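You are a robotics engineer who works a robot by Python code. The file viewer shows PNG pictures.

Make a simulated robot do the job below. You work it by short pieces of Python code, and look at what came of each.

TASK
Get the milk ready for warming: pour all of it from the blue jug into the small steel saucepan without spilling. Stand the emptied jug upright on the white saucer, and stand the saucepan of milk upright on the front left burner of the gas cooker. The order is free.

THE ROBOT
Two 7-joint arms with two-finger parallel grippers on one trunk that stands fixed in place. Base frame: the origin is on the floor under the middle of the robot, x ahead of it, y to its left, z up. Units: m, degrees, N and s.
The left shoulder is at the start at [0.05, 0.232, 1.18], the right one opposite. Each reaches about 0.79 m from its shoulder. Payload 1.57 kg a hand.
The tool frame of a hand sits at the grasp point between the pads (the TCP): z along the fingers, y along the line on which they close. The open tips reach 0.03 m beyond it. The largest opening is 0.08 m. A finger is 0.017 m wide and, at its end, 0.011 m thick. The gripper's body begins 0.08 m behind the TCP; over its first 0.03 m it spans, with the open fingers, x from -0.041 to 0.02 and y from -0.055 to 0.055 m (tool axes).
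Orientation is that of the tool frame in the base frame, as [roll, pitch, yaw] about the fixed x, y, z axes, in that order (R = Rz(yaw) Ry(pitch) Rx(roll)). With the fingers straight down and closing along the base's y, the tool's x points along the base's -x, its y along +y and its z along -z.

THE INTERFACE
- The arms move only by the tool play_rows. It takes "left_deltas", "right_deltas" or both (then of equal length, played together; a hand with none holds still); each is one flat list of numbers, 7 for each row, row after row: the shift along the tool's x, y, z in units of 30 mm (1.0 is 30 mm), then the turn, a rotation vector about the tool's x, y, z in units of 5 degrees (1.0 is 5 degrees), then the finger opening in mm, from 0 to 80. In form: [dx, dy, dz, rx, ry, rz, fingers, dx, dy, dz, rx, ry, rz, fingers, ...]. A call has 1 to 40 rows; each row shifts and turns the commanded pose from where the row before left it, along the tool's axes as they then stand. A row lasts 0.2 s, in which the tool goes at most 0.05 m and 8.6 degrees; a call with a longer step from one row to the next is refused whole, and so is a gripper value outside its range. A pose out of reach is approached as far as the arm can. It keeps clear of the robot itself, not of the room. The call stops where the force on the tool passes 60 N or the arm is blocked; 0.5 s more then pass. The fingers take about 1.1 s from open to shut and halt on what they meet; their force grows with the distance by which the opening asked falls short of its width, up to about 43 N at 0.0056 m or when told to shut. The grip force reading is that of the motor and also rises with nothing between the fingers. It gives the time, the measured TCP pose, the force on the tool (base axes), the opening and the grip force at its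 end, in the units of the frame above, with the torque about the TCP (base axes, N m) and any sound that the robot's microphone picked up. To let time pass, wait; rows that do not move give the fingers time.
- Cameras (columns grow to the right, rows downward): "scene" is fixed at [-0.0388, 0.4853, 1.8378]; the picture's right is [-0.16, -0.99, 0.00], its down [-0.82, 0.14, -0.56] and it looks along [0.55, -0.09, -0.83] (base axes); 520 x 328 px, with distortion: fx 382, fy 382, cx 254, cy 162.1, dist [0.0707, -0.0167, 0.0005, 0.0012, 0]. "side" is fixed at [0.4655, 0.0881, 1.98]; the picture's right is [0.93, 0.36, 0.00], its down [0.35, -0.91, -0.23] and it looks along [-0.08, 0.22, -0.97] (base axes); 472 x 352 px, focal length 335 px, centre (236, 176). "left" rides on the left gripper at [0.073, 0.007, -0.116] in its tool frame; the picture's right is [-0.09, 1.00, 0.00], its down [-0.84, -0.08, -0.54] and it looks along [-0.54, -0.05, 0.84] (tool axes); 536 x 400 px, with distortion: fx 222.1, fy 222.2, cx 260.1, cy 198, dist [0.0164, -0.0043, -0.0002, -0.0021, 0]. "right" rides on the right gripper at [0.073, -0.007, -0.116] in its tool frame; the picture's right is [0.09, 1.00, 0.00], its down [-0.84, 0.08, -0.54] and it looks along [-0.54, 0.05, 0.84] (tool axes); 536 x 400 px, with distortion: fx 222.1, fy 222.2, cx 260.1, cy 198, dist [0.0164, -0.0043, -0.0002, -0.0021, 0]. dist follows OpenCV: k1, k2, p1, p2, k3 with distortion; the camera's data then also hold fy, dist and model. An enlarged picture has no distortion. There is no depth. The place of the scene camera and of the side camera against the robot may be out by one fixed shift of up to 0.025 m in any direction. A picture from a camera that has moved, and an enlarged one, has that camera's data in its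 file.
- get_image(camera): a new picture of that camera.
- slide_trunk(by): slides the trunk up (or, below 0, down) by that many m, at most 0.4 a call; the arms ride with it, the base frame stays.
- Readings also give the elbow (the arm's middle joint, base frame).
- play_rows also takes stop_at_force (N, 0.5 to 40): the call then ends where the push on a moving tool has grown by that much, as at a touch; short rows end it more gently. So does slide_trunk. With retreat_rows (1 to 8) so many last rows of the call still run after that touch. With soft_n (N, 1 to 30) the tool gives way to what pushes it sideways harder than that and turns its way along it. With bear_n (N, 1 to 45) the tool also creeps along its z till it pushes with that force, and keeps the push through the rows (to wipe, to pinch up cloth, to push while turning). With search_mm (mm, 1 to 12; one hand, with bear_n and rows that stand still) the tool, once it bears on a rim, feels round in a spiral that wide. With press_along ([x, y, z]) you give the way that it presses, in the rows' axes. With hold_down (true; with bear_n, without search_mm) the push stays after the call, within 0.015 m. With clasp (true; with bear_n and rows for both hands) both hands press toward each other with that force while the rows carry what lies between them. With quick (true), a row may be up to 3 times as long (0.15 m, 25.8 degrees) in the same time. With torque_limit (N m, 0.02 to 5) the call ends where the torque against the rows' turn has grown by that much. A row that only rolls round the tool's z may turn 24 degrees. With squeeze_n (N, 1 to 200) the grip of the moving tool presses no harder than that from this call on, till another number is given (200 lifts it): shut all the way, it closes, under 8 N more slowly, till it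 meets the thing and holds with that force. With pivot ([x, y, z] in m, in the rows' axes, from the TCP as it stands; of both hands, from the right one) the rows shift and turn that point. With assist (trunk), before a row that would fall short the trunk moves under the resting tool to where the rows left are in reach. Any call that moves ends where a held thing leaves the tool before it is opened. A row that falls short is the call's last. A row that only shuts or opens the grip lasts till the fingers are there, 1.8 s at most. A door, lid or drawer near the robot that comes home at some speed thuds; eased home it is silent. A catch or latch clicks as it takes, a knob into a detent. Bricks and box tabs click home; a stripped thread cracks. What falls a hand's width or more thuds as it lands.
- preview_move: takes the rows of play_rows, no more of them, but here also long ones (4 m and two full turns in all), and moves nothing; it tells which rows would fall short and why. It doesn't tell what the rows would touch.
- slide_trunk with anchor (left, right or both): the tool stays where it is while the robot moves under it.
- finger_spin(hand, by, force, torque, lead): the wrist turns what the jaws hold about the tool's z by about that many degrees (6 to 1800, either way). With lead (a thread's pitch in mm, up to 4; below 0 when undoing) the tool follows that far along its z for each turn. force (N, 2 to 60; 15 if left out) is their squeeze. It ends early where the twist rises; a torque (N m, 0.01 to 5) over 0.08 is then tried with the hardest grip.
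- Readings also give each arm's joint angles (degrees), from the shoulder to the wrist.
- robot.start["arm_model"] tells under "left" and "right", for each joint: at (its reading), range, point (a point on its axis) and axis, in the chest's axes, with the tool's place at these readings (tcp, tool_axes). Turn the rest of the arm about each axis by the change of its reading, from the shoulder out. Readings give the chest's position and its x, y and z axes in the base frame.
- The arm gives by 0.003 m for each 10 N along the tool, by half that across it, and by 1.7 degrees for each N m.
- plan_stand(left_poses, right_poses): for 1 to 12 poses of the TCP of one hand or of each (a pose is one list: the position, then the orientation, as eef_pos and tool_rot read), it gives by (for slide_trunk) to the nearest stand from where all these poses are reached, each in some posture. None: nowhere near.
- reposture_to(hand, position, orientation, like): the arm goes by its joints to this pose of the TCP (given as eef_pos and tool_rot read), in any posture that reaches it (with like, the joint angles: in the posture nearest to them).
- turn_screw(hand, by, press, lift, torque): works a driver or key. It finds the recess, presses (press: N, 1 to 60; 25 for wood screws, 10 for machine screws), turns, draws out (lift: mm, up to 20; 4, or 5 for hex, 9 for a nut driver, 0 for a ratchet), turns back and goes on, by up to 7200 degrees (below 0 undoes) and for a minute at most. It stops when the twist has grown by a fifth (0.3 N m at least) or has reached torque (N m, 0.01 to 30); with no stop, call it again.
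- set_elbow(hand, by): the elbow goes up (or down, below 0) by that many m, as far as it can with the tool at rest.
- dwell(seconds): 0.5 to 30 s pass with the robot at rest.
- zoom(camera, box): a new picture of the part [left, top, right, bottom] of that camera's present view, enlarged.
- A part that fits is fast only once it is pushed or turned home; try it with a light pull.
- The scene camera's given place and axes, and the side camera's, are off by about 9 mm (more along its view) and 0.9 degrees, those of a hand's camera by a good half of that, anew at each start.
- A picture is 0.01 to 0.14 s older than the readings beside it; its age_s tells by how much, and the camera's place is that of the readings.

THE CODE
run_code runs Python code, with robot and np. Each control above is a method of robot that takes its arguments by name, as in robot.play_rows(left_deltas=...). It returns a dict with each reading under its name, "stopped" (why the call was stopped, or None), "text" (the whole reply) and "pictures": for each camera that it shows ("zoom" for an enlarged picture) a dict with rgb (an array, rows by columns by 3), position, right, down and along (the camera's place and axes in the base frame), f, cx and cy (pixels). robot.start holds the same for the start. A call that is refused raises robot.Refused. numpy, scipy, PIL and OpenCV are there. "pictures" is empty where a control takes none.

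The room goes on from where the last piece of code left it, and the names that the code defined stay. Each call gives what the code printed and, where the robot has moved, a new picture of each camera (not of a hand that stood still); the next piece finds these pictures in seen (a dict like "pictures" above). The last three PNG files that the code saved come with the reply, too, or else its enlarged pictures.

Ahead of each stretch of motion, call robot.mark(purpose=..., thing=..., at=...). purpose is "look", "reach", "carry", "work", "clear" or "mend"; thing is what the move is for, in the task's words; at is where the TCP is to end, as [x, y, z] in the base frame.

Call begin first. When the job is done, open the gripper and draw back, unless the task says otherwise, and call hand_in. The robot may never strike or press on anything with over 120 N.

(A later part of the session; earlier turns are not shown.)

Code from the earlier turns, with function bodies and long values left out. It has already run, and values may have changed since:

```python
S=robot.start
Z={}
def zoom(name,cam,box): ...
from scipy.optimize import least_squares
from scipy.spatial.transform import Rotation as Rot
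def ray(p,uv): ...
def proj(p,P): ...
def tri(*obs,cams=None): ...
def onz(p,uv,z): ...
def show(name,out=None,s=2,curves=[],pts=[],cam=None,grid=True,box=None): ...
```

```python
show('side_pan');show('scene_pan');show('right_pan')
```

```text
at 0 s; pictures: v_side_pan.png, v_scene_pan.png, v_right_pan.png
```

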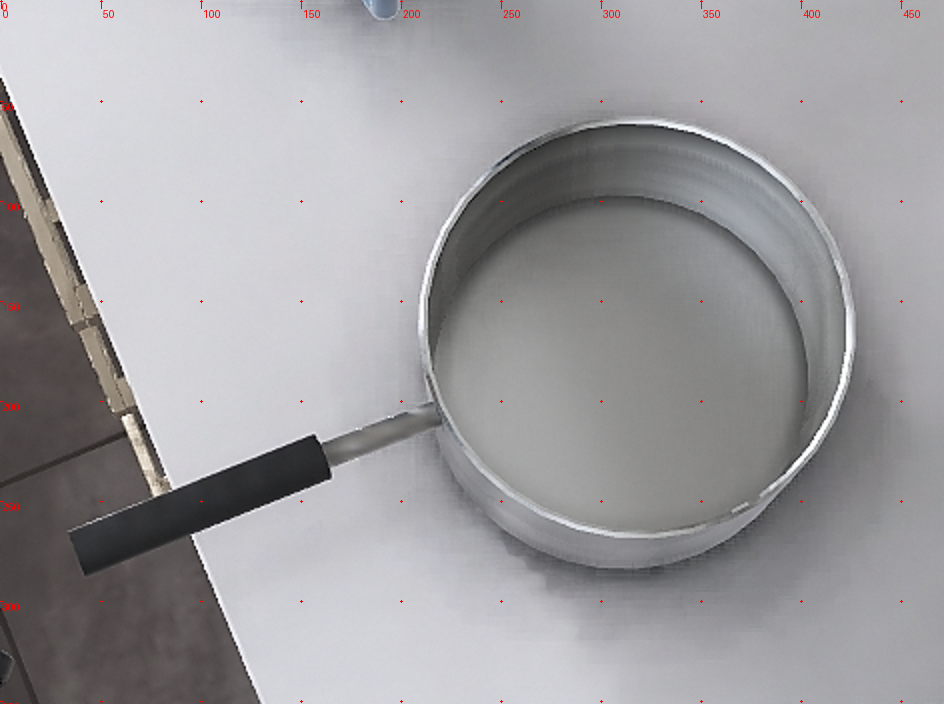

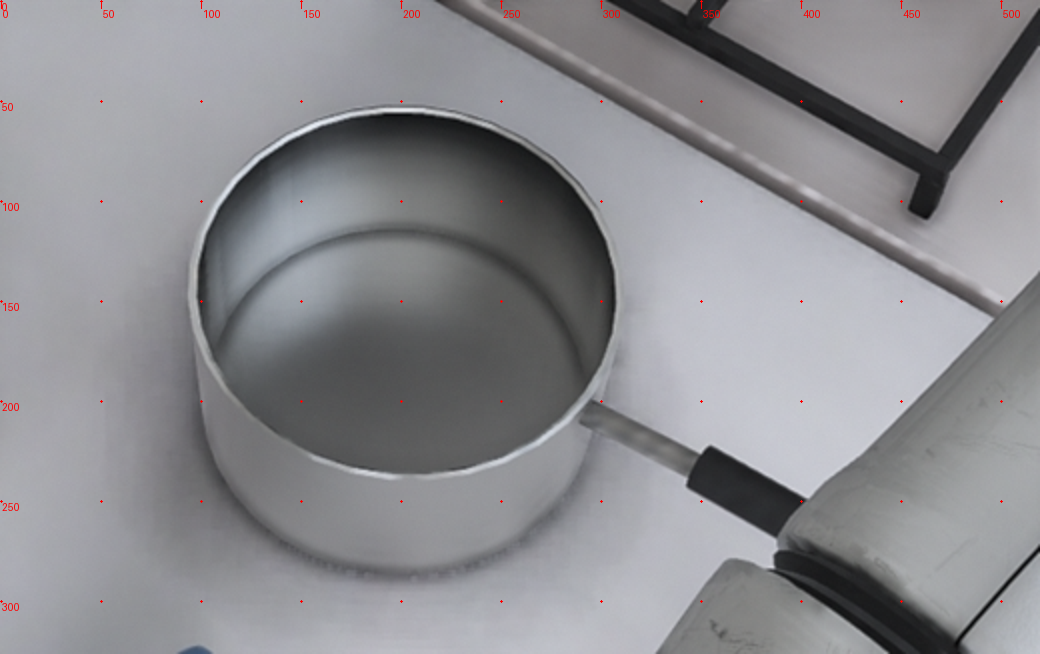

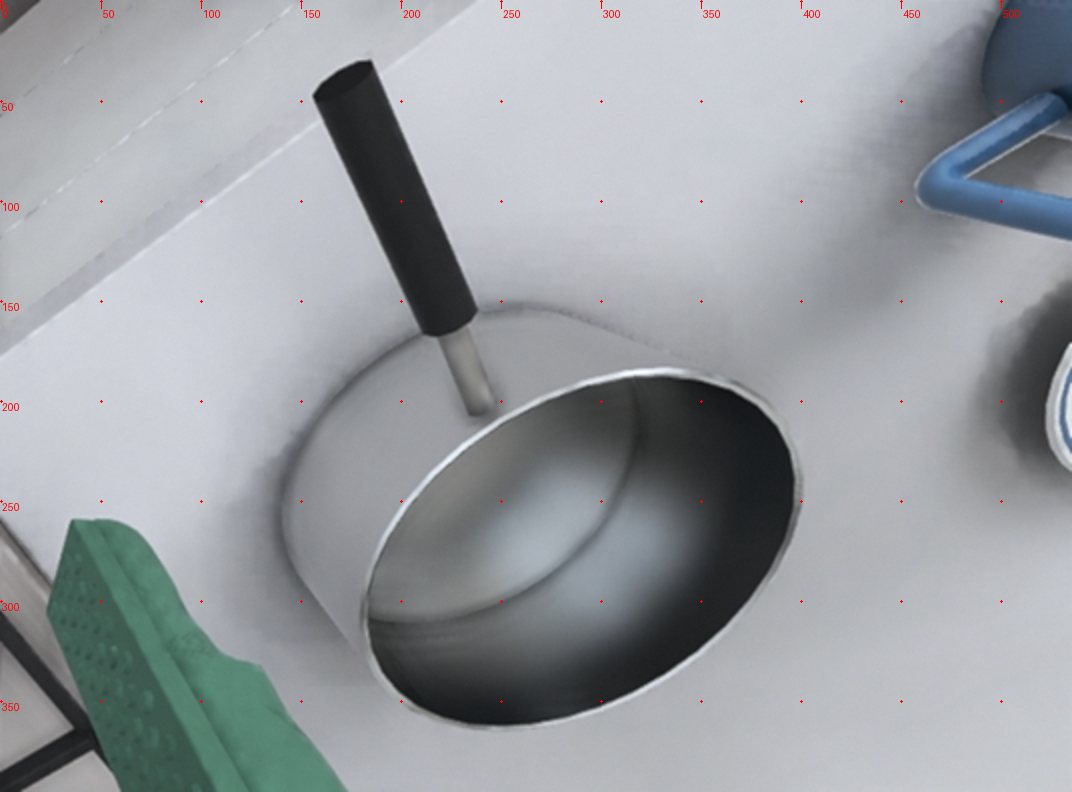

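```python
def h(*pts): return [(x/2-.5,y/2-.5) for x,y in pts]
PT={
'A':{'side_cook':(105,291),'scene_cook':(598,561),'right_cook':(600,168),'left_cook':(411,163),'scene_pan':(940,162)},
'B':{'side_cook':(243,232),'scene_cook':(475,494),'right_cook':(742,341),'left_cook':(586,277)},
'C':{'side_cook':(399,163),'scene_cook':(336,418),'left_cook':(762,380)},
'D':{'side_cook':(555,94),'scene_cook':(211,349),'left_cook':(917,485)},
'E':{'side_cook':(174,452),'scene_cook':(673,456),'right_cook':(373,326),'left_cook':(270,309)},
'F':{'side_cook':(256,643),'scene_cook':(742,358),'right_cook':(160,467),'left_cook':(141,439)},
'G':{'side_cook':(405,580),'scene_cook':(630,297),'right_cook':(309,596),'left_cook':(298,524)},
'H':{'side_cook':(566,505),'right_cook':(463,698),'left_cook':(467,590)},
'I':{'side_cook':(458,324),'scene_cook':(433,336),'right_cook':(656,591),'left_cook':(594,484)},
'J':{'side_cook':(492,306),'scene_cook':(404,318),'right_cook':(683,617),'left_cook':(631,503)},
'capFL':{'side_cook':(311,387),'scene_cook':(546,408),'right_cook':(519,441),'left_cook':(444,376)},
'capBL':{'side_cook':(622,246),'scene_cook':(294,278),'right_cook':(778,690),'left_cook':(760,552)},
'M':{'side_cook':(330,441),'scene_cook':(571,383),'right_cook':(454,475),'left_cook':(397,409)},
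'N':{'side_cook':(643,292),'scene_cook':(318,263),'right_cook':(727,707),'left_cook':(721,569)},
'ph_end':{'side_pan':(76,553),'right_pan':(344,79),'left_pan':(164,124),'right_jug':(231,269)},
'ph_in':{'side_pan':(323,457),'right_pan':(449,319),'left_pan':(418,313),'scene_pan':(701,468),'right_jug':(348,534)},
'ph_root':{'side_pan':(437,413),'right_pan':(481,406),'left_pan':(520,382),'scene_pan':(588,411),'right_jug':(385,631)},
}
CI={
'jugrim':{'side_jug':[(176,310),(416,315),(295,203),(297,424),(208,238),(381,237),(212,392),(383,390)],
 'scene_jug':[(522,385),(801,372),(668,244),(652,512),(568,284),(761,279),(559,476),(760,472)],
 'left_jug':[(415,405),(818,250),(700,144),(535,523),(500,243),(600,175),(740,422),(640,492),(452,496),(780,170)]},
'panrim':{'side_pan':[(418,322),(856,325),(635,117),(640,540),(480,181),(790,178),(484,479),(795,476)],
 'scene_pan':[(189,290),(621,290),(400,105),(410,478),(250,160),(555,157),(255,425),(560,423)],
 'right_pan':[(360,615),(802,485),(660,367),(500,730),(450,452),(550,393),(700,651),(600,710),(770,400),(390,695)],
 'left_pan':[(451,550),(660,727),(510,415),(500,672),(590,357)]},
'saucerring':{'side_jug':[(489,258),(792,260),(640,120),(642,395),(533,160),(748,160),(535,356),(750,354)],
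 'scene_jug':[(152,290),(494,245),(345,108),(303,430),(210,165),(445,143),(200,393),(440,373)],
 'left_jug':[(474,605),(890,445),(595,711),(700,686),(800,618),(850,372),(505,680)]},
'saucerrim':{'side_jug':[(476,258),(805,260),(640,108),(642,409)],
 'scene_jug':[(137,292),(509,245),(345,96),(303,446)],
 'left_jug':[(456,605),(908,440),(590,724),(800,632)]},
'jugbase':{'side_jug':[(230,495),(270,524),(310,531),(397,470)],
 'scene_jug':[(600,555),(640,589),(680,597),(740,580),(780,540)],
 'left_jug':[(220,295),(245,205),(300,150),(380,118),(232,340)]},
'panbase':{'side_pan':[(450,468),(520,541),(620,569),(720,548)],
 'scene_pan':[(215,465),(280,541),(400,576),(510,547),(570,490)],
 'right_pan':[(281,515),(320,412),(400,346),(520,308),(295,572)],
 'left_pan':[(426,410),(470,303),(560,232)]},
'milk':{'side_jug':[(215,350),(250,309),(305,293),(360,310),(395,350)],
 'scene_jug':[(563,440),(590,372),(680,327),(750,352),(783,405)],
 'left_jug':[(614,230),(590,316),(540,378),(470,419)]},
}
base=lambda n:n.split('_')[0].rstrip('0')
CAMS=['scene','side','left','right']
def corr(p,c):
    # c: shift(3) & rotvec(3) in the camera's own axes
    A=np.stack([p['right'],p['down'],p['along']],1)
    u,_,vt=np.linalg.svd(A);A=u@vt
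    q=dict(p);q['position']=p['position']+A@c[:3]
    B=A@Rot.from_rotvec(c[3:6]).as_matrix()
    q['right'],q['down'],q['along']=B.T
    return q
def RT(r,hand): return np.array(r[hand+'_eef_pos']),Rot.from_euler('xyz',r[hand+'_tool_rot'],degrees=True).as_matrix()
pn=list(PT);cn=list(CI)
P0=[tri(*[(n,h(uv)[0]) for n,uv in PT[k].items()])[0] for k in pn]
C0={'jugrim':[.25,.53,1.0,.045],'panrim':[.45,.36,.975,.08],'saucerring':[.36,.63,.9,.06],'saucerrim':[.36,.63,.9,.065],'jugbase':[.25,.53,.89,.04],'panbase':[.45,.36,.89,.078],'milk':[.25,.53,.93,.04]}
FT=[('right_cook',(724,116),'right',1,1),('right_cook',(698,208),'right',-1,1),('right_cook',(153,68),'right',1,-1),('right_cook',(158,160),'right',-1,-1),
    ('left_pan',(597,161),'left',1,1),('left_pan',(588,320),'left',-1,1),('side_lh',(626,420),'left',-1,1),('scene_lh',(345,494),'left',1,-1)]
def unpack(x):
    cc={c:x[6*i:6*i+6] for i,c in enumerate(CAMS)};sh=x[24:27];w=x[27:29];o=29
    P=x[o:o+3*len(pn)].reshape(-1,3);C=x[o+3*len(pn):].reshape(-1,4)
    return cc,sh,w,dict(zip(pn,P)),dict(zip(cn,C))
def res(x,verbose=False):
    cc,sh,w,P,C=unpack(x);r=[]
    cam={n:corr(Z[n],cc[base(n)]) for n in Z}
    for k in pn:
        for n,uv in PT[k].items():
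            e=proj(cam[n],P[k])[0]-h(uv)[0]; r+=list(e/1.0)
            if verbose and np.abs(e).max()>1.5: print(k,n,e)
    for k in cn:
        for n,uvs in CI[k].items():
            for uv in h(*uvs):
                Q=onz(cam[n],uv,C[k][2]); e=np.hypot(*(Q[:2]-C[k][:2]))-C[k][3]; r.append(e/(.0015 if 'base' in k or k=='milk' else .0008))
                if verbose and abs(e)>.0015: print(k,n,uv,e)
    for n,uv,hand,sx,sy in FT:
        t,R=RT(S,hand); e=proj(cam[n],t+R@[sx*w[0],sy*.04,w[1]])[0]-h(uv)[0]; r+=list(e/3)
        if verbose: print('tip',n,e)
    r+=[(w[0]-.0085)/.002,(w[1]-.03)/.001]
    g=[P[k][2] for k in 'ABCDEFGHIJ']; r+=list((g-np.mean(g))/.001)
    r+=list((C['jugrim'][:2]-C['jugbase'][:2])/.0005)+list((C['jugrim'][:2]-C['milk'][:2])/.0005)+list((C['panrim'][:2]-C['panbase'][:2])/.0005)+[(C['jugbase'][2]-C['panbase'][2])/.001]
    for c in CAMS:
        p=Z[c+'0'];A=np.stack([p['right'],p['down'],p['along']],1)
        if c in('scene','side'): r+=list((cc[c][:3]-A.T@sh)/[.005,.005,.008])+list(cc[c][3:]/np.radians(.6))
        else: r+=list(cc[c][:3]/[.003,.003,.004])+list(cc[c][3:]/np.radians(.35))
    r+=list(sh/.012)
    return np.array(r)
x0=np.concatenate([np.zeros(27),[.0085,.03],np.ravel(P0),np.ravel([C0[k] for k in cn])])
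sol=least_squares(res,x0,loss='soft_l1',x_scale=.01,max_nfev=30)
res(sol.x,True)
CC,sh,w,P,C=unpack(sol.x)
sd=np.sqrt(np.diag(np.linalg.inv(sol.jac.T@sol.jac)));_,_,_,Ps,Cs=unpack(sd)
for c in CAMS: print(c,CC[c][:3],np.degrees(CC[c][3:]))
print(sh,w,sol.cost)
for k in P: print(k,P[k],Ps[k])
for k in C: print(k,C[k],Cs[k])
```

```text
C left_cook [-0.0207  2.0521]
G side_cook [0.1816 1.5449]
H side_cook [-1.7139 -1.5192]
H left_cook [-0.0468  1.6343]
J scene_cook [-0.2774  1.7088]
ph_in scene_pan [-0.8466 -1.6402]
panrim scene_pan (279.5, 211.0) -0.001527658311648361
tip right_cook [-1.0721 -0.5492]
tip right_cook [-1.0749  1.0183]
tip right_cook [ 1.3316 -1.2466]
tip right_cook [0.4246 2.876 ]
tip left_pan [-0.3269  0.3043]
tip left_pan [-0.0216 -1.8325]
tip side_lh [-1.6678  0.9869]
tip scene_lh [-1.6044 -0.6738]
scene [0.0118 0.0124 0.0155] [-0.2013  0.9938 -0.3431]
side [-0.0076  0.0113  0.0068] [ 0.0274 -0.241  -0.8341]
left [ 0.0013 -0.0004  0.0108] [-0.3156 -0.1292 -0.1686]
right [-0.0052 -0.0016  0.0022] [ 0.2247  0.2061 -0.0107]
[-0.0044 -0.0103 -0.0133] [0.0079 0.0295] 48.35126847509798
A [0.4931 0.1213 0.9364] [0.0024 0.0013 0.0038]
B [0.5766 0.2039 0.9376] [0.003  0.0017 0.0038]
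C [0.6711 0.3007 0.9371] [0.0037 0.0023 0.0039]
D [0.7692 0.3976 0.9379] [0.0044 0.003  0.0039]
E [0.5847 0.0301 0.9379] [0.0031 0.0016 0.0038]
F [ 0.6854 -0.0706  0.9373] [0.004  0.0022 0.0039]
G [0.7729 0.0088 0.9388] [0.0046 0.0022 0.0041]
H [0.864  0.1057 0.9362] [0.0059 0.0024 0.0043]
I [0.7523 0.1992 0.9382] [0.0043 0.0022 0.0039]
J [0.7733 0.2208 0.9381] [0.0045 0.0022 0.0039]
capFL [0.6679 0.1136 0.9188] [0.0039 0.0018 0.0043]
capBL [0.8591 0.3058 0.9202] [0.0053 0.0028 0.0046]
M [0.6942 0.082  0.9192] [0.0041 0.0018 0.0044]
N [0.8848 0.2799 0.9153] [0.0056 0.0028 0.0048]
ph_end [0.2885 0.1937 0.9869] [0.0012 0.0009 0.0026]
ph_in [0.3563 0.2616 0.9793] [0.0015 0.0012 0.0028]
ph_root [0.3884 0.294  0.9701] [0.0017 0.0014 0.003 ]
jugrim [0.2456 0.5071 1.0174 0.045 ] [0.0016 0.0024 0.0029 0.0004]
panrim [0.4453 0.351  0.9811 0.0804] [0.002  0.0018 0.0031 0.0005]
saucerring [0.3457 0.631  0.9153 0.0631] [0.0022 0.0035 0.0038 0.0005]
saucerrim [0.3457 0.6312 0.9143 0.0687] [0.0022 0.0035 0.0038 0.0006]
jugbase [0.2456 0.5071 0.8974 0.0388] [0.0017 0.0025 0.004  0.0008]
panbase [0.4453 0.3513 0.8974 0.0781] [0.0021 0.0018 0.0039 0.0009]
milk [0.2457 0.5072 0.9577 0.0381] [0.0016 0.0024 0.0038 0.0009]
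at 0 s; pictures: none, as the robot has not moved
```

```python
K={n:corr(Z[n],CC[base(n)]) for n in Z}
def tri2(**o): return tri(*[(n,h(uv)[0]) for n,uv in o.items()],cams=K)
print('top corner',tri2(side_jug=(383,528),scene_jug=(820,208),left_jug=(262,560)))
print('bot corner',tri2(side_jug=(385,584),scene_jug=(824,270),left_jug=(175,490),right_jug=(888,388)))
print('top root',tri2(side_jug=(343,428),scene_jug=(757,276),left_jug=(415,463)))
JC=C['jugrim'][:2]
Pt=tri2(side_jug=(383,528),scene_jug=(820,208),left_jug=(262,560))[0];Pb=tri2(side_jug=(385,584),scene_jug=(824,270),left_jug=(175,490),right_jug=(888,388))[0]
for Q in(Pt,Pb): d=Q[:2]-JC;print(np.hypot(*d),np.degrees(np.arctan2(d[1],d[0])))
# back-project the left view outline onto the handle plane
d=(Pt[:2]+Pb[:2])/2-JC;hd=np.r_[d/np.hypot(*d),0];hn=np.cross([0,0,1],hd)
def onplane(p,uv,P0,n):
    o,d=ray(p,uv);return o+d*((P0-o)@n)/(d@n)
J0=np.r_[JC,0]
for nm,n,pts in [('outer','left_jug',[(428,482),(325,560),(295,575),(262,581),(238,573),(163,514),(153,493),(160,465),(200,424),(260,370)]),('inner','left_jug',[(398,448),(298,529),(270,540),(255,535),(195,486),(220,455),(290,395)]),('outer','right_jug',[(1005,285),(885,355),(864,390),(880,412),(1060,450)]),('inner','right_jug',[(1025,315),(918,377),(1070,407)])]:
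    print(nm,n)
    for uv in h(*pts):
        Q=onplane(K[n],uv,J0,hn);print('  r %.4f z %.4f'%((Q-J0)@hd,Q[2]))
# widths
def wid(n,a,b,Q):
    o,d1=ray(K[n],h(a)[0]);_,d2=ray(K[n],h(b)[0]);return np.linalg.norm(d1-d2)*np.linalg.norm(Q-o)
print('jug handle w',wid('side_jug',(369,560),(400,560),Pt),wid('scene_jug',(809,255),(840,255),Pt))
print('pan handle w',wid('side_pan',(67,531),(84,575),P['ph_end']),wid('scene_pan',(712,446),(686,487),P['ph_in']))
# counter edge, wall
for uv in [(0,78),(160,450),(260,700)]: print('edge',onz(K['side_pan'],h(uv)[0],.8974))
for uv in [(186,94),(100,165),(0,249)]: print('wall',onz(K['scene0'],uv,.8974))
print('side counter',onz(K['side0'],(145,36),.9),onz(K['side0'],(0,90),.9))
for z in (1.4,1.45,1.5): print('upper cab',z,onz(K['side0'],(295,0),z),onz(K['side0'],(471,322),z))
show('side0');show('scene0');show('left0')
```

```text
top corner (array([0.3046, 0.4478, 0.9938]), array([0.0004, 0.0002, 0.0005]))
bot corner (array([0.3044, 0.4484, 0.9346]), array([0.0006, 0.0008, 0.0005, 0.0009]))
top root (array([0.2768, 0.4735, 1.0077]), array([0.0012, 0.0014, 0.0019]))
0.083580058099122 -45.146624309638085
0.08305874749297046 -44.92862753869292
outer left_jug
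  r 0.0461 z 1.0133
  r 0.0750 z 1.0116
  r 0.0822 z 1.0084
  r 0.0883 z 1.0010
  r 0.0904 z 0.9908
  r 0.0901 z 0.9412
  r 0.0871 z 0.9279
  r 0.0793 z 0.9179
  r 0.0629 z 0.9152
  r 0.0409 z 0.9148
inner left_jug
  r 0.0423 z 0.9934
  r 0.0724 z 0.9929
  r 0.0787 z 0.9884
  r 0.0799 z 0.9818
  r 0.0784 z 0.9411
  r 0.0673 z 0.9371
  r 0.0432 z 0.9374
outer right_jug
  r 0.0372 z 0.9186
  r 0.0706 z 0.9174
  r 0.0851 z 0.9278
  r 0.0918 z 0.9420
  r 0.0914 z 0.9976
inner right_jug
  r 0.0477 z 0.9371
  r 0.0765 z 0.9365
  r 0.0771 z 0.9841
jug handle w 0.011694908050649976 0.010704444405377843
pan handle w 0.016963697991442817 0.017229648865294687
edge [0.165  0.3736 0.8974]
edge [0.287  0.255  0.8974]
edge [0.3619 0.1785 0.8974]
wall [0.8594 0.5274 0.8974]
wall [0.6203 0.7861 0.8974]
wall [0.4087 1.006  0.8974]
side counter [-0.1422  0.6792  0.9   ] [-0.52    0.2927  0.9   ]
upper cab 1.4 [0.3833 0.5854 1.4   ] [0.8448 0.1229 1.4   ]
upper cab 1.45 [0.3901 0.5408 1.45  ] [0.8113 0.1189 1.45  ]
upper cab 1.5 [0.397  0.4963 1.5   ] [0.7777 0.1148 1.5   ]
at 0 s; pictures: v_side0.png, v_scene0.png, v_left0.png
```

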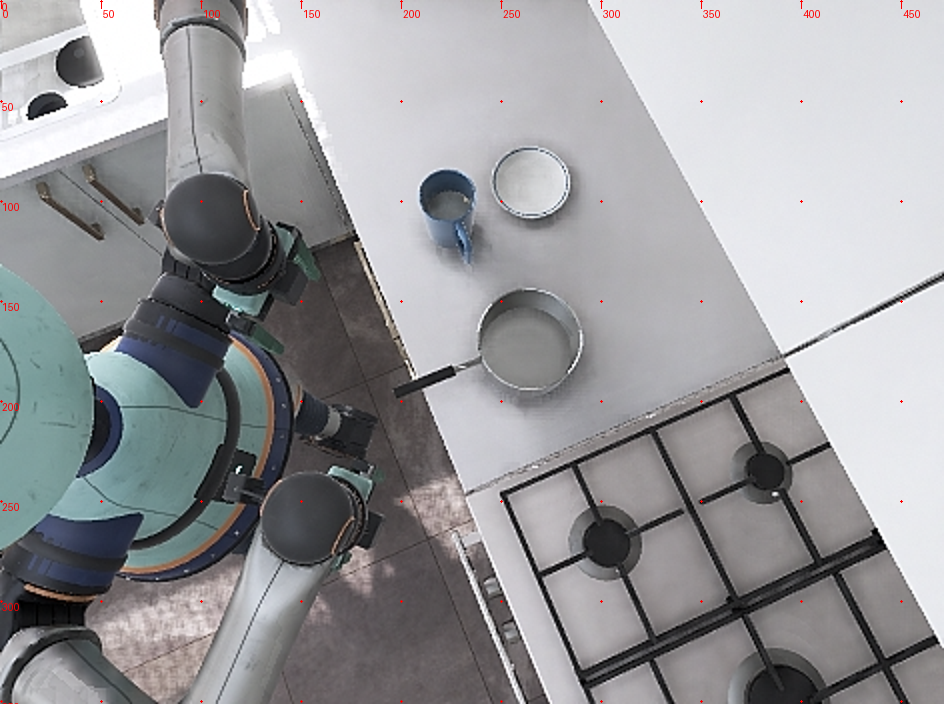

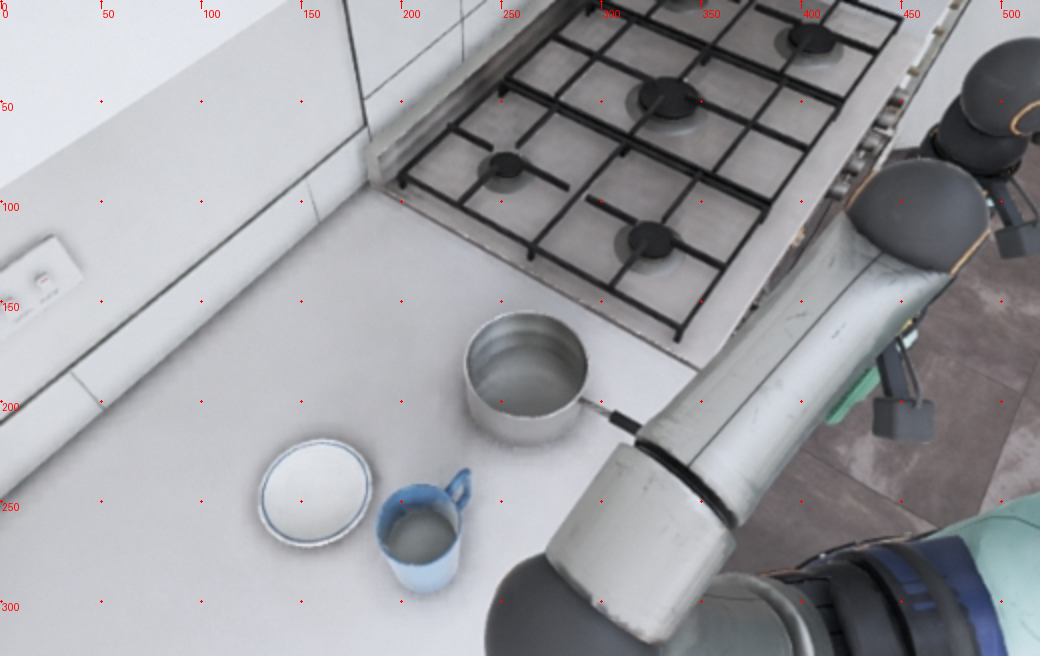

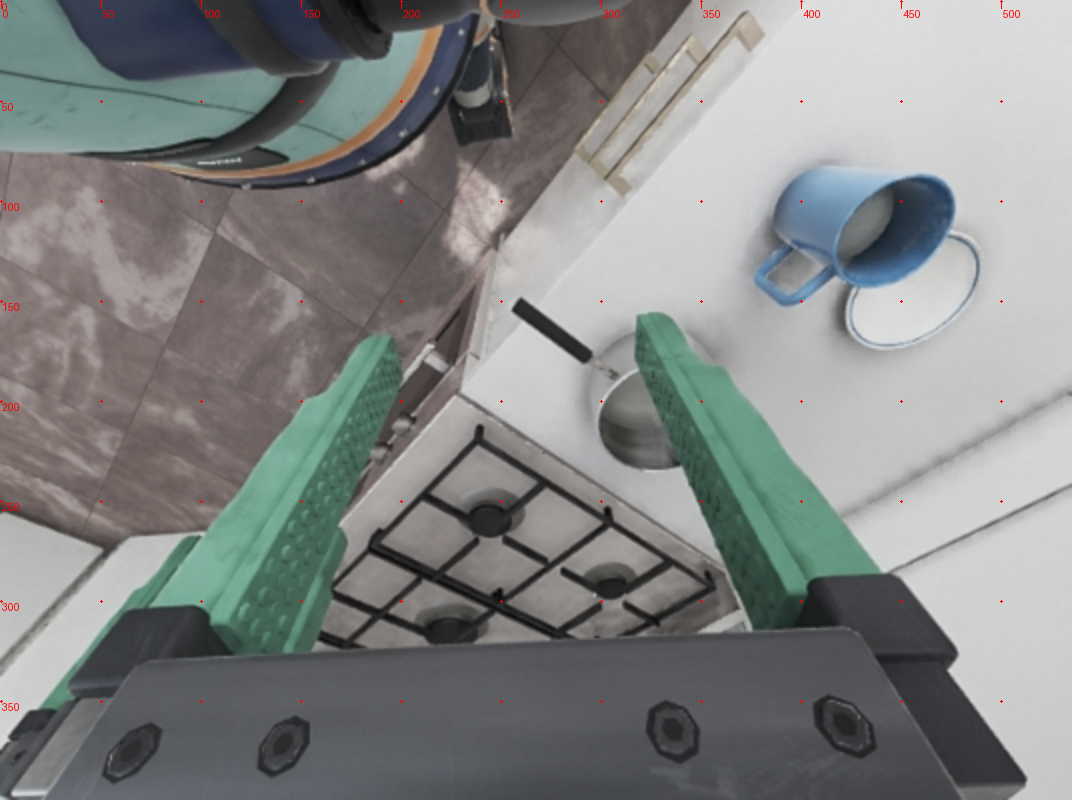

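```python
AM=S['arm_model']
U=np.array([1,1,0])/2**.5;V=np.array([-1,1,0])/2**.5;ZZ=np.array([0,0,1.])
def rv(ax,deg): return Rot.from_rotvec(np.array(ax)/np.linalg.norm(ax)*np.radians(deg)).as_matrix()
def rod(a,t):
    Kx=np.array([[0,-a[2],a[1]],[a[2],0,-a[0]],[-a[1],a[0],0]]);return np.eye(3)+np.sin(t)*Kx+(1-np.cos(t))*Kx@Kx
MD={hd_:dict(at=np.array(m['at']),rg=np.array(m['range']),pt=np.array(m['point']),ax=np.array(m['axis'])/np.linalg.norm(m['axis'],axis=1)[:,None],tcp=np.array(m['tcp']),R=np.array(m['tool_axes']).T) for hd_,m in AM.items()}
def fk(hand,q,cz=1.18):
    m=MD[hand];R=np.eye(3);t=np.array([0,0,cz]);pts=[];axs=[]
    for i in range(7):
        pts.append(R@m['pt'][i]+t);axs.append(R@m['ax'][i])
        Ri=rod(m['ax'][i],np.radians(q[i]-m['at'][i]));t=t+R@(m['pt'][i]-Ri@m['pt'][i]);R=R@Ri
    return R@m['tcp']+t,R@m['R'],np.array(pts),np.array(axs)
def ik(hand,p,R,q0,cz=1.18,it=60,center=0.0):
    m=MD[hand];q=np.array(q0,float);mid=m['rg'].mean(1);hw=(m['rg'][:,1]-m['rg'][:,0])/2
    for k in range(it):
        t,Rr,pts,axs=fk(hand,q,cz)
        e=np.r_[p-t,.25*Rot.from_matrix(R@Rr.T).as_rotvec()]
        if np.linalg.norm(e)<2e-4 and (center==0 or k>it-8): break
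        J=np.vstack([np.cross(axs,t-pts).T,.25*axs.T])
        Ji=J.T@np.linalg.inv(J@J.T+1e-4*np.eye(6))
        dq=np.degrees(Ji@e)
        if center and k<it-8: dq+=(np.eye(7)-Ji@J)@(-center*((q-mid)/hw)**7)
        dq*=min(1,20/np.abs(dq).max())
        q=np.clip(q+dq,m['rg'][:,0],m['rg'][:,1])
    return q,np.linalg.norm(e)
def margin(hand,q): rg=MD[hand]['rg'];return min((q-rg[:,0]).min(),(rg[:,1]-q).min())
def ori(yaw,a,roll=0):
    f=np.array([np.cos(np.radians(yaw)),np.sin(np.radians(yaw)),0]);a=np.radians(a)
    z=np.cos(a)*f-np.sin(a)*ZZ;x=np.sin(a)*f+np.cos(a)*ZZ
    return np.stack([x,np.cross(z,x),z],1)@rv([0,0,1],roll)
rng=np.random.default_rng(0)
def allik(hand,p,R,n=25,cz=1.18):
    out=[];rg=MD[hand]['rg']
    for i in range(n):
        q0=MD[hand]['at'] if i==0 else rng.uniform(rg[:,0],rg[:,1])
        q,e=ik(hand,p,R,q0,cz,it=50,center=15)
        if e<1e-3 and not any(np.abs(q-o).max()<25 for o in out): out.append(q)
    return out
for a in (0,20,35,50,65):
    p=np.r_[JC,0.96]-V*.075
    for q in allik('left',p,ori(135,a),15): print('jug',a,q.round(0),round(margin('left',q)),fk('left',q)[2][3])
for roll in (0,90,-90,180):
    p=(P['ph_end']+P['ph_in'])/2
    for q in allik('right',p,ori(45,20,roll),12): print('pan',roll,q.round(0),round(margin('right',q)),fk('right',q)[2][3])
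```

```text
jug 0 [  27.  -14.   33.   83. -118. -105. -100.] 9 [0.1967 0.1712 0.9312]
jug 0 [ 94. -15. 145.  83. 154. -82. -37.] 2 [0.3373 0.1648 1.1831]
jug 20 [  32.  -16.   34.   94. -106. -104. -108.] 7 [0.2141 0.1597 0.9456]
jug 20 [ 32. -17.  35.  94.  74. 104.  73.] 6 [0.215  0.1576 0.9469]
jug 35 [-55. 142.  14. 102. -73.  92. 171.] 1 [0.2538 0.4089 1.2997]
jug 35 [  37.  -18.   38.  102.  -97. -104. -114.] 5 [0.2321 0.1534 0.9614]
jug 35 [108. -23. 134. 102.   6.  53. 115.] 0 [0.317  0.1305 1.2542]
jug 35 [ 37. -18.  39. 102.  82. 104.  66.] 5 [0.2325 0.1525 0.9622]
jug 50 [ 44. -20.  46. 108.  89. 104.  59.] 3 [0.2564 0.1472 0.9869]
jug 50 [-44. 130.  13. 108. 102. -87. -10.] 17 [0.1983 0.4542 1.3056]
jug 50 [-42. 136.   8. 108. -74.  81. 168.] 4 [0.2089 0.4342 1.3249]
jug 50 [ 106.   71. -120.  108.  -96.  113.  171.] 1 [0.1618 0.5044 1.2009]
jug 50 [ 106.   71. -121.  108.   84. -113.   -9.] 2 [0.162  0.5043 1.2015]
jug 65 [ 56. -21.  59. 114.  94. 102.  50.] 2 [0.2882 0.1423 1.0307]
jug 65 [119. -17. 128. 114.  42.  44.  73.] 6 [0.3058 0.1596 1.308 ]
jug 65 [-28. 131.  -3. 114. -73.  70. 163.] 9 [0.1578 0.4553 1.3402]
jug 65 [-28. 120.   5. 114.  99. -81. -15.] 27 [0.1383 0.4862 1.3014]
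jug 65 [ 101.   82. -108.  114.   83. -107.  -14.] 8 [0.1094 0.5211 1.1857]
pan 0 [ 11. -14. -69. 109. 156.  62.  26.] 8 [ 0.1114 -0.1444  0.905 ]
pan 0 [  48.   -7.  -91.  109.  -12.  -74. -115.] 16 [ 0.2639 -0.1767  0.9843]
pan 90 [ 31.  -8. -80. 109. -18. -69. -43.] 15 [ 0.1996 -0.1699  0.9333]
pan -90 [ 12. -13. -69. 109. 156.  62. -63.] 8 [ 0.1136 -0.1452  0.9052]
pan -90 [ 14. -13. -70. 109. -23. -63. 119.] 10 [ 0.1227 -0.1485  0.9064]
pan -90 [  97.  -20. -118.  109.   10.  -75. -152.] 3 [ 0.32   -0.1151  1.2018]
pan 180 [  26.   -9.  -78.  109.  160.   68. -137.] 4 [ 0.1821 -0.1661  0.9245]
pan 180 [ 61.  -8. -99. 109.  -6. -76.  79.] 15 [ 0.3009 -0.1716  1.0368]
pan 180 [ 19. -11. -73. 109. -22. -65.  34.] 12 [ 0.1472 -0.1566  0.9118]
at 0 s; pictures: none, as the robot has not moved
```

```python
def rows_from(p,R,poses):
    out=[]
    for p2,R2,g in poses:
        out+=list(R.T@(p2-p)/.03)+list(np.degrees(Rot.from_matrix(R.T@R2).as_rotvec())/5)+[float(g)]
        p,R=p2,R2
    return [float(x) for x in out]
def lerp(A,B,n):
    w=Rot.from_matrix(B[1]@A[1].T).as_rotvec()
    return [(A[0]+(B[0]-A[0])*s,Rot.from_rotvec(w*s).as_matrix()@A[1],A[2]+(B[2]-A[2])*s) for s in np.arange(1,n+1)/n]
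def track(hand,poses,q0,cz=1.18,pr=True,center=2):
    q=np.array(q0);Q=[]
    for p,R,g in poses:
        q,e=ik(hand,p,R,q,cz,it=25,center=center);Q.append(q)
        if pr: print(p.round(3),q.round(0),'m%d'%margin(hand,q),'e%.3f'%e,fk(hand,q,cz)[2][3].round(2))
    return Q
ZC=.8974
JB=np.r_[JC,ZC]; PAN=np.r_[C['panrim'][:2],ZC]; SAU=np.r_[C['saucerring'][:2],ZC]
Rg=ori(135,65,180); pg=np.r_[JC,.9495]-V*.0774
lip0=JB+V*.045+ZZ*.12
def jugpose(lip,tilt,yaw=0):
    Rw=rv(ZZ,yaw)@rv(np.cross(ZZ,V),tilt)
    return (lip+Rw@(pg-lip0),Rw@Rg,0)
pL,RL=RT(S,'left');pR,RR=RT(S,'right')
path=lerp((pL,RL,80),(pg-Rg[:,2]*.1,Rg,45),5)+[(pg,Rg,45),jugpose(lip0+ZZ*.12,0),jugpose(PAN+ZZ*.23+V*.03,10),jugpose(PAN+ZZ*.19-V*.03,35),jugpose(PAN+ZZ*.135-V*.04,52),jugpose(PAN+ZZ*.115-V*.035,80),jugpose(PAN+ZZ*.105-V*.025,115),jugpose(PAN+ZZ*.17-V*.0,60),jugpose((PAN+SAU)/2+ZZ*.21,20),jugpose(SAU+ZZ*.125+V*.045,0)]
track('left',path,S['left_joint angles'])
print(robot.preview_move(left_deltas=rows_from(pL,RL,path))['text'])
hx=P['ph_in']-P['ph_end'];print(hx,np.linalg.norm(hx),np.degrees(np.arcsin(hx[2]/np.linalg.norm(hx))));hx/=np.linalg.norm(hx)
BUR=np.array([.669,.114,.9377])
ph=P['ph_in']-hx*.035
for yaw,a,roll in [(45,20,180),(45,20,0),(45,4.5,90),(45,4.5,-90),(65,4.3,90),(65,4.3,-90)]:
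    Rp=ori(yaw,a,roll)
    path=lerp((pR,RR,80),(ph-Rp[:,2]*.05,Rp,50),8)+[(ph,Rp,50),(ph+ZZ*.07,Rp,50),(ph+BUR-PAN,Rp,50)]
    print('----',yaw,a,roll,'x axis',Rp[:,0]);Q=track('right',path,S['right_joint angles'],pr=False);print(Q[-3].round(0),Q[-1].round(0))
    print(robot.preview_move(right_deltas=rows_from(pR,RR,path))['text'])
```

```text
[0.224 0.248 1.24 ] [  10.  135.   39.  122.  -31.  101. -105.] m11 e0.000 [0.03 0.43 1.4 ]
[0.25  0.292 1.19 ] [  8. 135.  27. 127. -42.  95. -84.] m11 e0.000 [0.04 0.43 1.4 ]
[0.277 0.335 1.14 ] [  1. 136.  17. 126. -53.  90. -62.] m10 e0.000 [0.06 0.43 1.4 ]
[0.304 0.379 1.09 ] [-10. 136.  10. 121. -60.  86. -40.] m10 e0.000 [0.11 0.43 1.39]
[0.33  0.422 1.04 ] [-24. 135.   7. 109. -63.  83. -20.] m11 e0.000 [0.15 0.44 1.37]
[0.3   0.452 0.95 ] [-31. 127.   1. 113. -76.  72. -15.] m19 e0.000 [0.16 0.47 1.32]
[0.3   0.452 1.07 ] [-11. 130.   0. 111. -66.  89. -25.] m16 e0.000 [0.11 0.46 1.36]
[0.518 0.279 1.082] [-63. 147.  60.  63. -66. 101. -18.] m0 e0.039 [0.28 0.38 1.29]
[0.565 0.231 1.102] [-61. 147.  64.  67. -62.  81. -17.] m0 e0.002 [0.28 0.38 1.3 ]
[0.565 0.232 1.087] [-59. 135.  60.  83. -60.  60. -16.] m7 e0.000 [0.24 0.43 1.29]
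[0.532 0.264 1.121] [-54. 110.  57. 102. -55.  38. -28.] m12 e0.000 [0.15 0.5  1.24]
[0.47  0.326 1.142] [-48.  82.  45. 110.  -3.  31. -93.] m18 e0.000 [0.04 0.53 1.15]
[0.53  0.266 1.139] [-49. 122.  59.  92. -59.  61. -19.] m16 e0.000 [0.19 0.47 1.28]
[0.493 0.393 1.085] [-51. 134.  45.  72. -63.  90. -31.] m12 e0.000 [0.23 0.43 1.31]
[0.4   0.576 0.955] [-58. 123.  26.  69. -77.  82. -45.] m8 e0.000 [0.2  0.47 1.25]
left hand would fall short: row 8, 9 (row 8: joint 1, 2 at its end (1 is at the shoulder); short by 0.019 m and 0.0 degrees; another posture of the arm reaches the last pose; with assist the robot looks for a place from which the rows are in reach)
[ 0.0678  0.0679 -0.0076] 0.09625411417759855 -4.513805986685498
---- 45 20 180 x axis [-0.2418 -0.2418 -0.9397]
[ 104.  -23. -122.  106. -164.   71.  -54.] [  84.   37. -100.  104. -164.   24. -107.]
right hand would fall short: row 8, 9, 11 (row 8: the arm would meet the robot's body; short by 0.037 m and 10.0 degrees; another posture of the arm reaches the last pose; with assist the robot looks for a place from which the rows are in reach)
---- 45 20 0 x axis [0.2418 0.2418 0.9397]
[ 104.  -23. -121.  106. -164.   71.  125.] [  84.   37.  -99.  104. -164.   25.   72.]
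right hand would fall short: row 7, 8, 9, 11 (row 7: joint 5 at its end (1 is at the shoulder); short by 0.003 m and 2.0 degrees; another posture of the arm reaches the last pose; with assist the robot looks for a place from which the rows are in reach)
---- 45 4.5 90 x axis [ 0.7071 -0.7071  0.    ]
[ 106.  -23. -134.  107. -164.   88. -124.] [ 115.   11. -147.  118. -164.   65. -110.]
right hand would fall short: row 5, 6, 7, 8, 9, 10, 11 (row 5: the arm would meet the robot's body; short by 0.026 m and 13.0 degrees; another posture of the arm reaches the last pose; with assist the robot looks for a place from which the rows are in reach)
---- 45 4.5 -90 x axis [-0.7071  0.7071  0.    ]
[ 106.  -23. -134.  107. -164.   88.   56.] [ 115.   11. -147.  118. -164.   64.   69.]
right hand would fall short: row 7, 8, 9, 10, 11 (row 7: joint 5 at its end (1 is at the shoulder); short by 0.034 m and 10.0 degrees; another posture of the arm reaches the last pose; with assist the robot looks for a place from which the rows are in reach)
---- 65 4.3 90 x axis [ 0.9063 -0.4226  0.    ]
[ 118.  -23. -147.  118. -164.   88. -101.] [ 119.   -0. -147.  119. -164.   69.  -81.]
right hand would fall short: row 5, 6, 7, 8, 9, 10, 11 (row 5: the arm would meet the robot's body; short by 0.018 m and 10.0 degrees; another posture of the arm reaches the last pose; with assist the robot looks for a place from which the rows are in reach)
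---- 65 4.3 -90 x axis [-0.9063  0.4226  0.    ]
[   6.   -9.  -55.  105. -161.   31. -108.] [  34.   17.  -28.   89.  -90.   44. -144.]
right hand would fall short: row 8, 9, 10 (row 8: the arm would meet the robot's body; short by 0.035 m and 11.0 degrees; another posture of the arm reaches the last pose; with assist the robot looks for a place from which the rows are in reach)
at 0 s; pictures: scene, side
```

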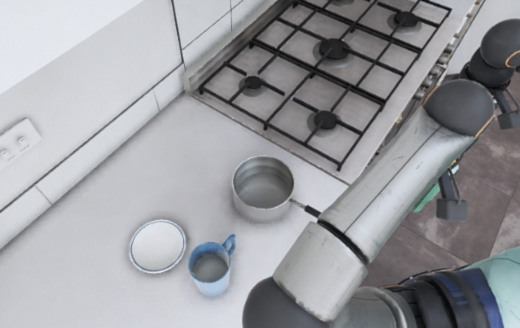

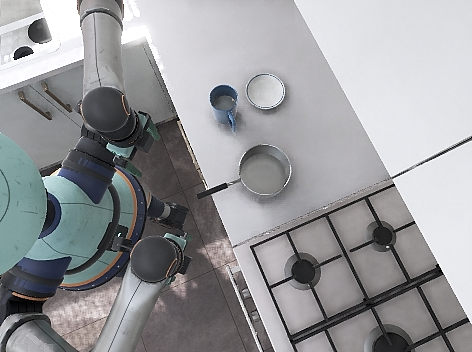

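```python
def pang(phi,delta,flip):
    # tool z crosses the handle at delta; phi=0 from above, phi=90 from the right side
    R0=ori(45,4.5+delta,180 if flip else 0)
    return rv(hx,phi)@R0
print(pang(90,30,0))
for phi in (0,30,60,90):
  for delta in (20,25,30,40):
    for flip in (0,1):
        Rp=pang(phi,delta,flip)
        path=lerp((pR,RR,80),(ph-Rp[:,2]*.03+ZZ*.02,Rp,50),6)+[(ph,Rp,50)]
        t=robot.preview_move(right_deltas=rows_from(pR,RR,path))['text']
        ps=robot.plan_stand(right_poses=[list(ph)+list(Rot.from_matrix(Rp).as_euler('xyz',degrees=True))])
        print(phi,delta,flip,t[:135].replace('right hand would fall short',''),'|',ps['text'][:60])
```

```text
[[ 0.9649 -0.056   0.2566]
 [-0.2596 -0.056   0.9641]
 [-0.0396 -0.9969 -0.0686]]
0 20 0 every row is in reach | by: 0.0
0 20 1 every row is in reach | by: 0.0
0 25 0 every row is in reach | by: 0.0
0 25 1 every row is in reach | by: 0.0
0 30 0 every row is in reach | by: 0.0
0 30 1 every row is in reach | by: 0.0
0 40 0 every row is in reach | by: 0.0
0 40 1 every row is in reach | by: 0.0
30 20 0 : row 6, 7 (row 6: joint 5 at its end (1 is at the shoulder); short by 0.023 m and 13.0 degrees; another pos | by: 0.0
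30 20 1 : row 6, 7 (row 6: joint 5 at its end (1 is at the shoulder); short by 0.014 m and 3.0 degrees; another post | by: 0.0
30 25 0 : row 7 (row 7: joint 5 at its end (1 is at the shoulder); short by 0.042 m and 1.0 degrees; another posture | by: 0.0
30 25 1 : row 7 (row 7: joint 5 at its end (1 is at the shoulder); short by 0.044 m and 0.0 degrees; another posture | by: 0.0
30 30 0 every row is in reach | by: 0.0
30 30 1 every row is in reach | by: 0.0
30 40 0 every row is in reach | by: 0.0
30 40 1 every row is in reach | by: 0.0
60 20 0 : row 4, 5, 6, 7 (row 4: the arm would meet the robot's body; short by 0.021 m and 12.0 degrees; another pos | by: 0.0
60 20 1 : row 6, 7 (row 6: joint 5 at its end (1 is at the shoulder); short by 0.034 m and 8.0 degrees; another post | by: 0.0
60 25 0 every row is in reach | by: 0.0
60 25 1 : row 6, 7 (row 6: joint 5 at its end (1 is at the shoulder); short by 0.018 m and 5.0 degrees; another post | by: -0.1
60 30 0 every row is in reach | by: 0.0
60 30 1 every row is in reach | by: 0.0
60 40 0 every row is in reach | by: 0.0
60 40 1 every row is in reach | by: 0.0
90 20 0 : row 4, 5, 6, 7 (row 4: the arm would meet the robot's body; short by 0.016 m and 9.0 degrees; another post | by: 0.0
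90 20 1 : row 6, 7 (row 6: the arm would meet the robot's body; short by 0.032 m and 9.0 degrees; another posture of | by: -0.1
90 25 0 : row 5, 6, 7 (row 5: the arm would meet the robot's body; short by 0.022 m and 13.0 degrees; another postur | by: 0.0
90 25 1 every row is in reach | by: -0.2
90 30 0 : row 5, 6, 7 (row 5: the arm would meet the robot's body; short by 0.032 m and 18.0 degrees; another postur | by: 0.0
90 30 1 every row is in reach | by: 0.0
90 40 0 : row 5, 6, 7 (row 5: joint 5 at its end (1 is at the shoulder); short by 0.049 m and 29.0 degrees; another  | by: 0.0
90 40 1 every row is in reach | by: 0.0
at 0 s; pictures: scene, side
```

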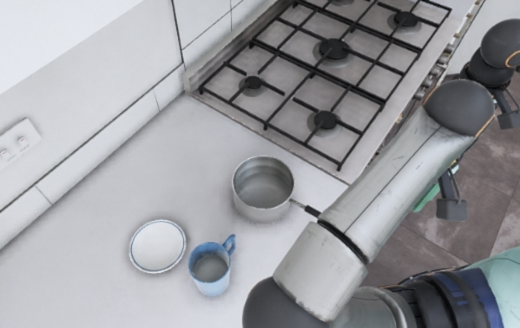

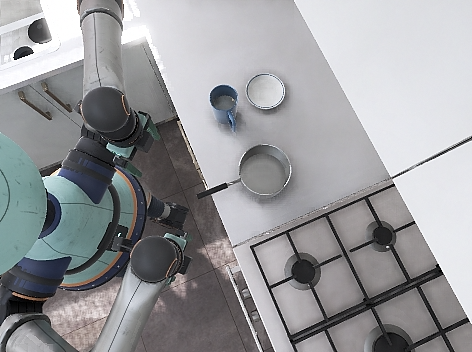

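```python
from scipy.interpolate import PchipInterpolator,CubicSpline
from scipy.special import comb
def bez(ps,s):
    n=len(ps)-1;return sum(comb(n,i)*s**i*(1-s)**(n-i)*np.array(p,float) for i,p in enumerate(ps))
def slerp(A,B,s): return Rot.from_rotvec(Rot.from_matrix(B@A.T).as_rotvec()*s).as_matrix()@A
def sm(s): s=np.clip(s,0,1);return s*s*(3-2*s)
def timed(f,dp=.035,da=8.,ramp=3,N=400,r0=True,r1=True):
    ss=np.linspace(0,1,N+1);ps=[f(s) for s in ss]
    g=lambda x,s:x(s) if callable(x) else x
    c=[max(np.linalg.norm(b[0]-a[0])/g(dp,s),np.degrees(Rot.from_matrix(a[1].T@b[1]).magnitude())/g(da,s),1e-6) for a,b,s in zip(ps,ps[1:],ss)]
    L=np.r_[0,np.cumsum(c)];mid=(L[1:]+L[:-1])/2
    v=np.ones(N)
    if r0: v=np.minimum(v,np.sqrt(2*mid/ramp))
    if r1: v=np.minimum(v,np.sqrt(2*(L[-1]-mid)/ramp))
    T=np.r_[0,np.cumsum(np.array(c)/v)];n=int(np.ceil(T[-1]))
    return [f(np.interp(T[-1]*k/n,T,ss)) for k in range(1,n+1)]
cmd={'left':(pL,RL,80),'right':(pR,RR,80)}
def play(hand,poses,**kw):
    r=robot.play_rows(**{hand+'_deltas':rows_from(cmd[hand][0],cmd[hand][1],poses)},**kw)
    cmd[hand]=poses[-1] if not r['stopped'] else (*RT(r,hand),poses[-1][2])
    p,R=RT(r,hand)
    print('\n'.join(l for l in r['text'].split('\n') if not l.startswith(('right_' if hand=='left' else 'left_','chest axes'))))
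    print('err mm',(p-poses[-1][0])*1000,'deg',np.degrees(Rot.from_matrix(R@poses[-1][1].T).as_rotvec()))
    return r
def prev(hand,poses):
    if len(poses)>40: poses=[poses[int(i)] for i in np.linspace(0,len(poses)-1,40)]
    return robot.preview_move(**{hand+'_deltas':rows_from(cmd[hand][0],cmd[hand][1],poses)})['text']
for Y in (-30,-45):
    W=rv(ZZ,Y)@V
    path=lerp((pL,RL,80),(pg-Rg[:,2]*.1,Rg,45),5)+[(pg,Rg,45),jugpose(lip0+ZZ*.11,0,Y*.2),jugpose(PAN+ZZ*.22+V*.07,12,Y*.7),jugpose(PAN+ZZ*.18-W*.025,35,Y),jugpose(PAN+ZZ*.135-W*.03,52,Y),jugpose(PAN+ZZ*.105-W*.03,80,Y),jugpose(PAN+ZZ*.10-W*.025,100,Y),jugpose(PAN+ZZ*.10-W*.025,118,Y),jugpose(PAN+ZZ*.17-W*.0,60,Y),jugpose((PAN+SAU)/2+ZZ*.21,20,Y),jugpose(SAU+ZZ*.125+W*.045,0,Y)]
    track('left',path,S['left_joint angles']);print(prev('left',path))
for g in [(0,20,0),(0,20,1),(90,30,1),(90,25,1),(60,25,0),(60,30,0),(60,30,1)]:
    Rp=pang(*g)
    for yw in (0,20):
        Rw=rv(ZZ,yw);pe=BUR+Rw@(ph-PAN)
        path=lerp((pR,RR,80),(ph-Rp[:,2]*.03+ZZ*.02,Rp,50),6)+[(ph,Rp,50),(ph+ZZ*.07,Rp,50)]+lerp((ph+ZZ*.07,Rp,50),(pe+ZZ*.03,Rw@Rp,50),4)+[(pe,Rw@Rp,50)]
        print(g,yw,prev('right',path)[:150])
```

```text
[0.224 0.248 1.24 ] [  10.  135.   39.  122.  -31.  101. -105.] m11 e0.000 [0.03 0.43 1.4 ]
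[0.25  0.292 1.19 ] [  8. 135.  27. 127. -42.  95. -84.] m11 e0.000 [0.04 0.43 1.4 ]
[0.277 0.335 1.14 ] [  1. 136.  17. 126. -53.  90. -62.] m10 e0.000 [0.06 0.43 1.4 ]
[0.304 0.379 1.09 ] [-10. 136.  10. 121. -60.  86. -40.] m10 e0.000 [0.11 0.43 1.39]
[0.33  0.422 1.04 ] [-24. 135.   7. 109. -63.  83. -20.] m11 e0.000 [0.15 0.44 1.37]
[0.3   0.452 0.95 ] [-31. 127.   1. 113. -76.  72. -15.] m19 e0.000 [0.16 0.47 1.32]
[0.291 0.444 1.06 ] [ -9. 130.  -1. 117. -69.  87. -26.] m17 e0.000 [0.1  0.46 1.36]
[0.45  0.278 1.076] [-44. 146.  41.  92. -59.  85. -29.] m1 e0.000 [0.24 0.39 1.35]
[0.488 0.192 1.092] [-50. 144.  53.  88. -52.  74. -37.] m3 e0.000 [0.25 0.39 1.33]
[0.486 0.198 1.087] [-52. 132.  53.  93. -47.  63. -45.] m14 e0.000 [0.22 0.44 1.3 ]
[0.476 0.237 1.111] [-55. 113.  54.  95. -27.  57. -69.] m11 e0.000 [0.16 0.5  1.25]
[0.464 0.283 1.13 ] [-56. 104.  50.  90.  -5.  63. -91.] m9 e0.000 [0.13 0.51 1.22]
[0.452 0.324 1.137] [ -58.  103.   41.   83.   17.   75. -109.] m7 e0.000 [0.12 0.52 1.21]
[0.476 0.235 1.139] [-35. 131.  35.  91. -27.  63. -61.] m16 e0.000 [0.18 0.45 1.34]
[0.431 0.357 1.085] [-29. 138.  22.  96. -54.  76. -53.] m9 e0.000 [0.17 0.43 1.37]
[0.366 0.556 0.955] [-32. 124.  -1.  97. -86.  65. -56.] m23 e0.000 [0.15 0.48 1.31]
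every row is in reach
[0.224 0.248 1.24 ] [  10.  135.   39.  122.  -31.  101. -105.] m11 e0.000 [0.03 0.43 1.4 ]
[0.25  0.292 1.19 ] [  8. 135.  27. 127. -42.  95. -84.] m11 e0.000 [0.04 0.43 1.4 ]
[0.277 0.335 1.14 ] [  1. 136.  17. 126. -53.  90. -62.] m10 e0.000 [0.06 0.43 1.4 ]
[0.304 0.379 1.09 ] [-10. 136.  10. 121. -60.  86. -40.] m10 e0.000 [0.11 0.43 1.39]
[0.33  0.422 1.04 ] [-24. 135.   7. 109. -63.  83. -20.] m11 e0.000 [0.15 0.44 1.37]
[0.3   0.452 0.95 ] [-31. 127.   1. 113. -76.  72. -15.] m19 e0.000 [0.16 0.47 1.32]
[0.286 0.44  1.06 ] [ -7. 130.  -1. 120. -70.  86. -27.] m17 e0.000 [0.09 0.46 1.36]
[0.427 0.27  1.076] [-40. 144.  40. 101. -60.  82. -34.] m2 e0.000 [0.22 0.39 1.36]
[0.445 0.187 1.092] [-46. 140.  52.  97. -51.  74. -48.] m6 e0.000 [0.23 0.41 1.33]
[0.445 0.192 1.087] [-49. 130.  53.  98. -43.  67. -58.] m16 e0.000 [0.21 0.45 1.3 ]
[0.445 0.233 1.111] [-55. 116.  52.  91. -21.  70. -82.] m11 e0.000 [0.17 0.49 1.25]
[0.445 0.28  1.13 ] [-59. 112.  47.  80.   0.  80. -99.] m7 e0.000 [0.16 0.5  1.23]
[0.445 0.323 1.137] [ -63.  116.   36.   69.   23.   96. -112.] m2 e0.000 [0.18 0.49 1.23]
[0.445 0.231 1.139] [-31. 135.  27.  91. -17.  69. -80.] m12 e0.000 [0.18 0.43 1.36]
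[0.395 0.353 1.085] [-18. 139.  12. 107. -51.  70. -67.] m7 e0.000 [0.14 0.42 1.39]
[0.346 0.554 0.955] [-21. 127. -15. 107. -90.  54. -63.] m20 e0.000 [0.13 0.47 1.33]
every row is in reach
(0, 20, 0) 0 every row is in reach
(0, 20, 0) 20 every row is in reach
(0, 20, 1) 0 every row is in reach
(0, 20, 1) 20 every row is in reach
(90, 30, 1) 0 every row is in reach
(90, 30, 1) 20 right hand would fall short: row 13 (row 13: the arm is stretched; short by 0.02 m and 0.0 degrees; the last pose is in reach with the trunk moved by 
(90, 25, 1) 0 right hand would fall short: row 8 (row 8: the arm would meet the robot's body; short by 0.058 m and 0.0 degrees; another posture of the arm reaches t
(90, 25, 1) 20 right hand would fall short: row 8, 13 (row 8: the arm would meet the robot's body; short by 0.058 m and 0.0 degrees; another posture of the arm reach
(60, 25, 0) 0 every row is in reach
(60, 25, 0) 20 every row is in reach
(60, 30, 0) 0 every row is in reach
(60, 30, 0) 20 every row is in reach
(60, 30, 1) 0 every row is in reach
(60, 30, 1) 20 right hand would fall short: row 12, 13 (row 12: joint 7 at its end (1 is at the shoulder); short by 0.076 m and 4.0 degrees; another posture of the a
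at 0 s; pictures: scene, side
```

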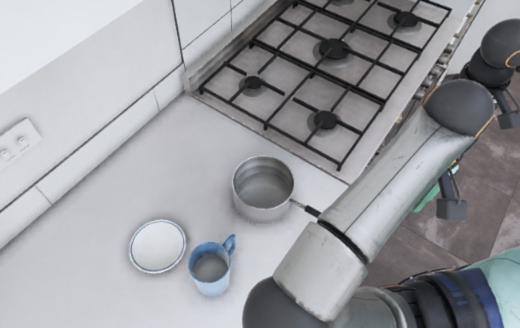

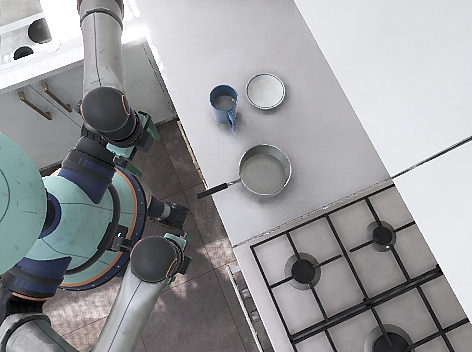

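```python
pre=pg-Rg[:,2]*.08
f=lambda s:(bez([pL,pL+(pre-pL)*.3+ZZ*.02,pre-Rg[:,2]*.11,pre],s),slerp(RL,Rg,np.sin(s*np.pi/2)),80-35*s)
path=timed(f,dp=.035,da=8.3)
print(len(path),prev('left',path))
robot.mark(purpose='reach',thing='blue jug',at=[float(x) for x in pg])
r=play('left',path);rpre=r
```

```text
21 every row is in reach
clock: 4.6
left_eef_pos: [0.3249, 0.4294, 1.0223]
left_tool_rot: [-179.9, 25.3, -45.1]
left_force: [0.5, 0.9, 0.3]
left_ft_torque: [0.02, 0.04, -0.03]
left_opening: 0.0449
left_gripper_force: 0.1
left_joint angles: [-25.5, 130.6, 9.0, 110.2, -68.1, 83.7, -17.9]
left_elbow: [0.1517, 0.4557, 1.3471]
left joints allow a turn about the tool's z of: [160.0, -190.0]
trunk travel left (down, up): [-0.348, 0.094]
chest position: [-0.0001, 0.0, 1.1793]
err mm [0.6184 0.9794 0.2954] deg [ 0.2763  0.1479 -0.1425]
at 5 s; pictures: scene, left, side
```

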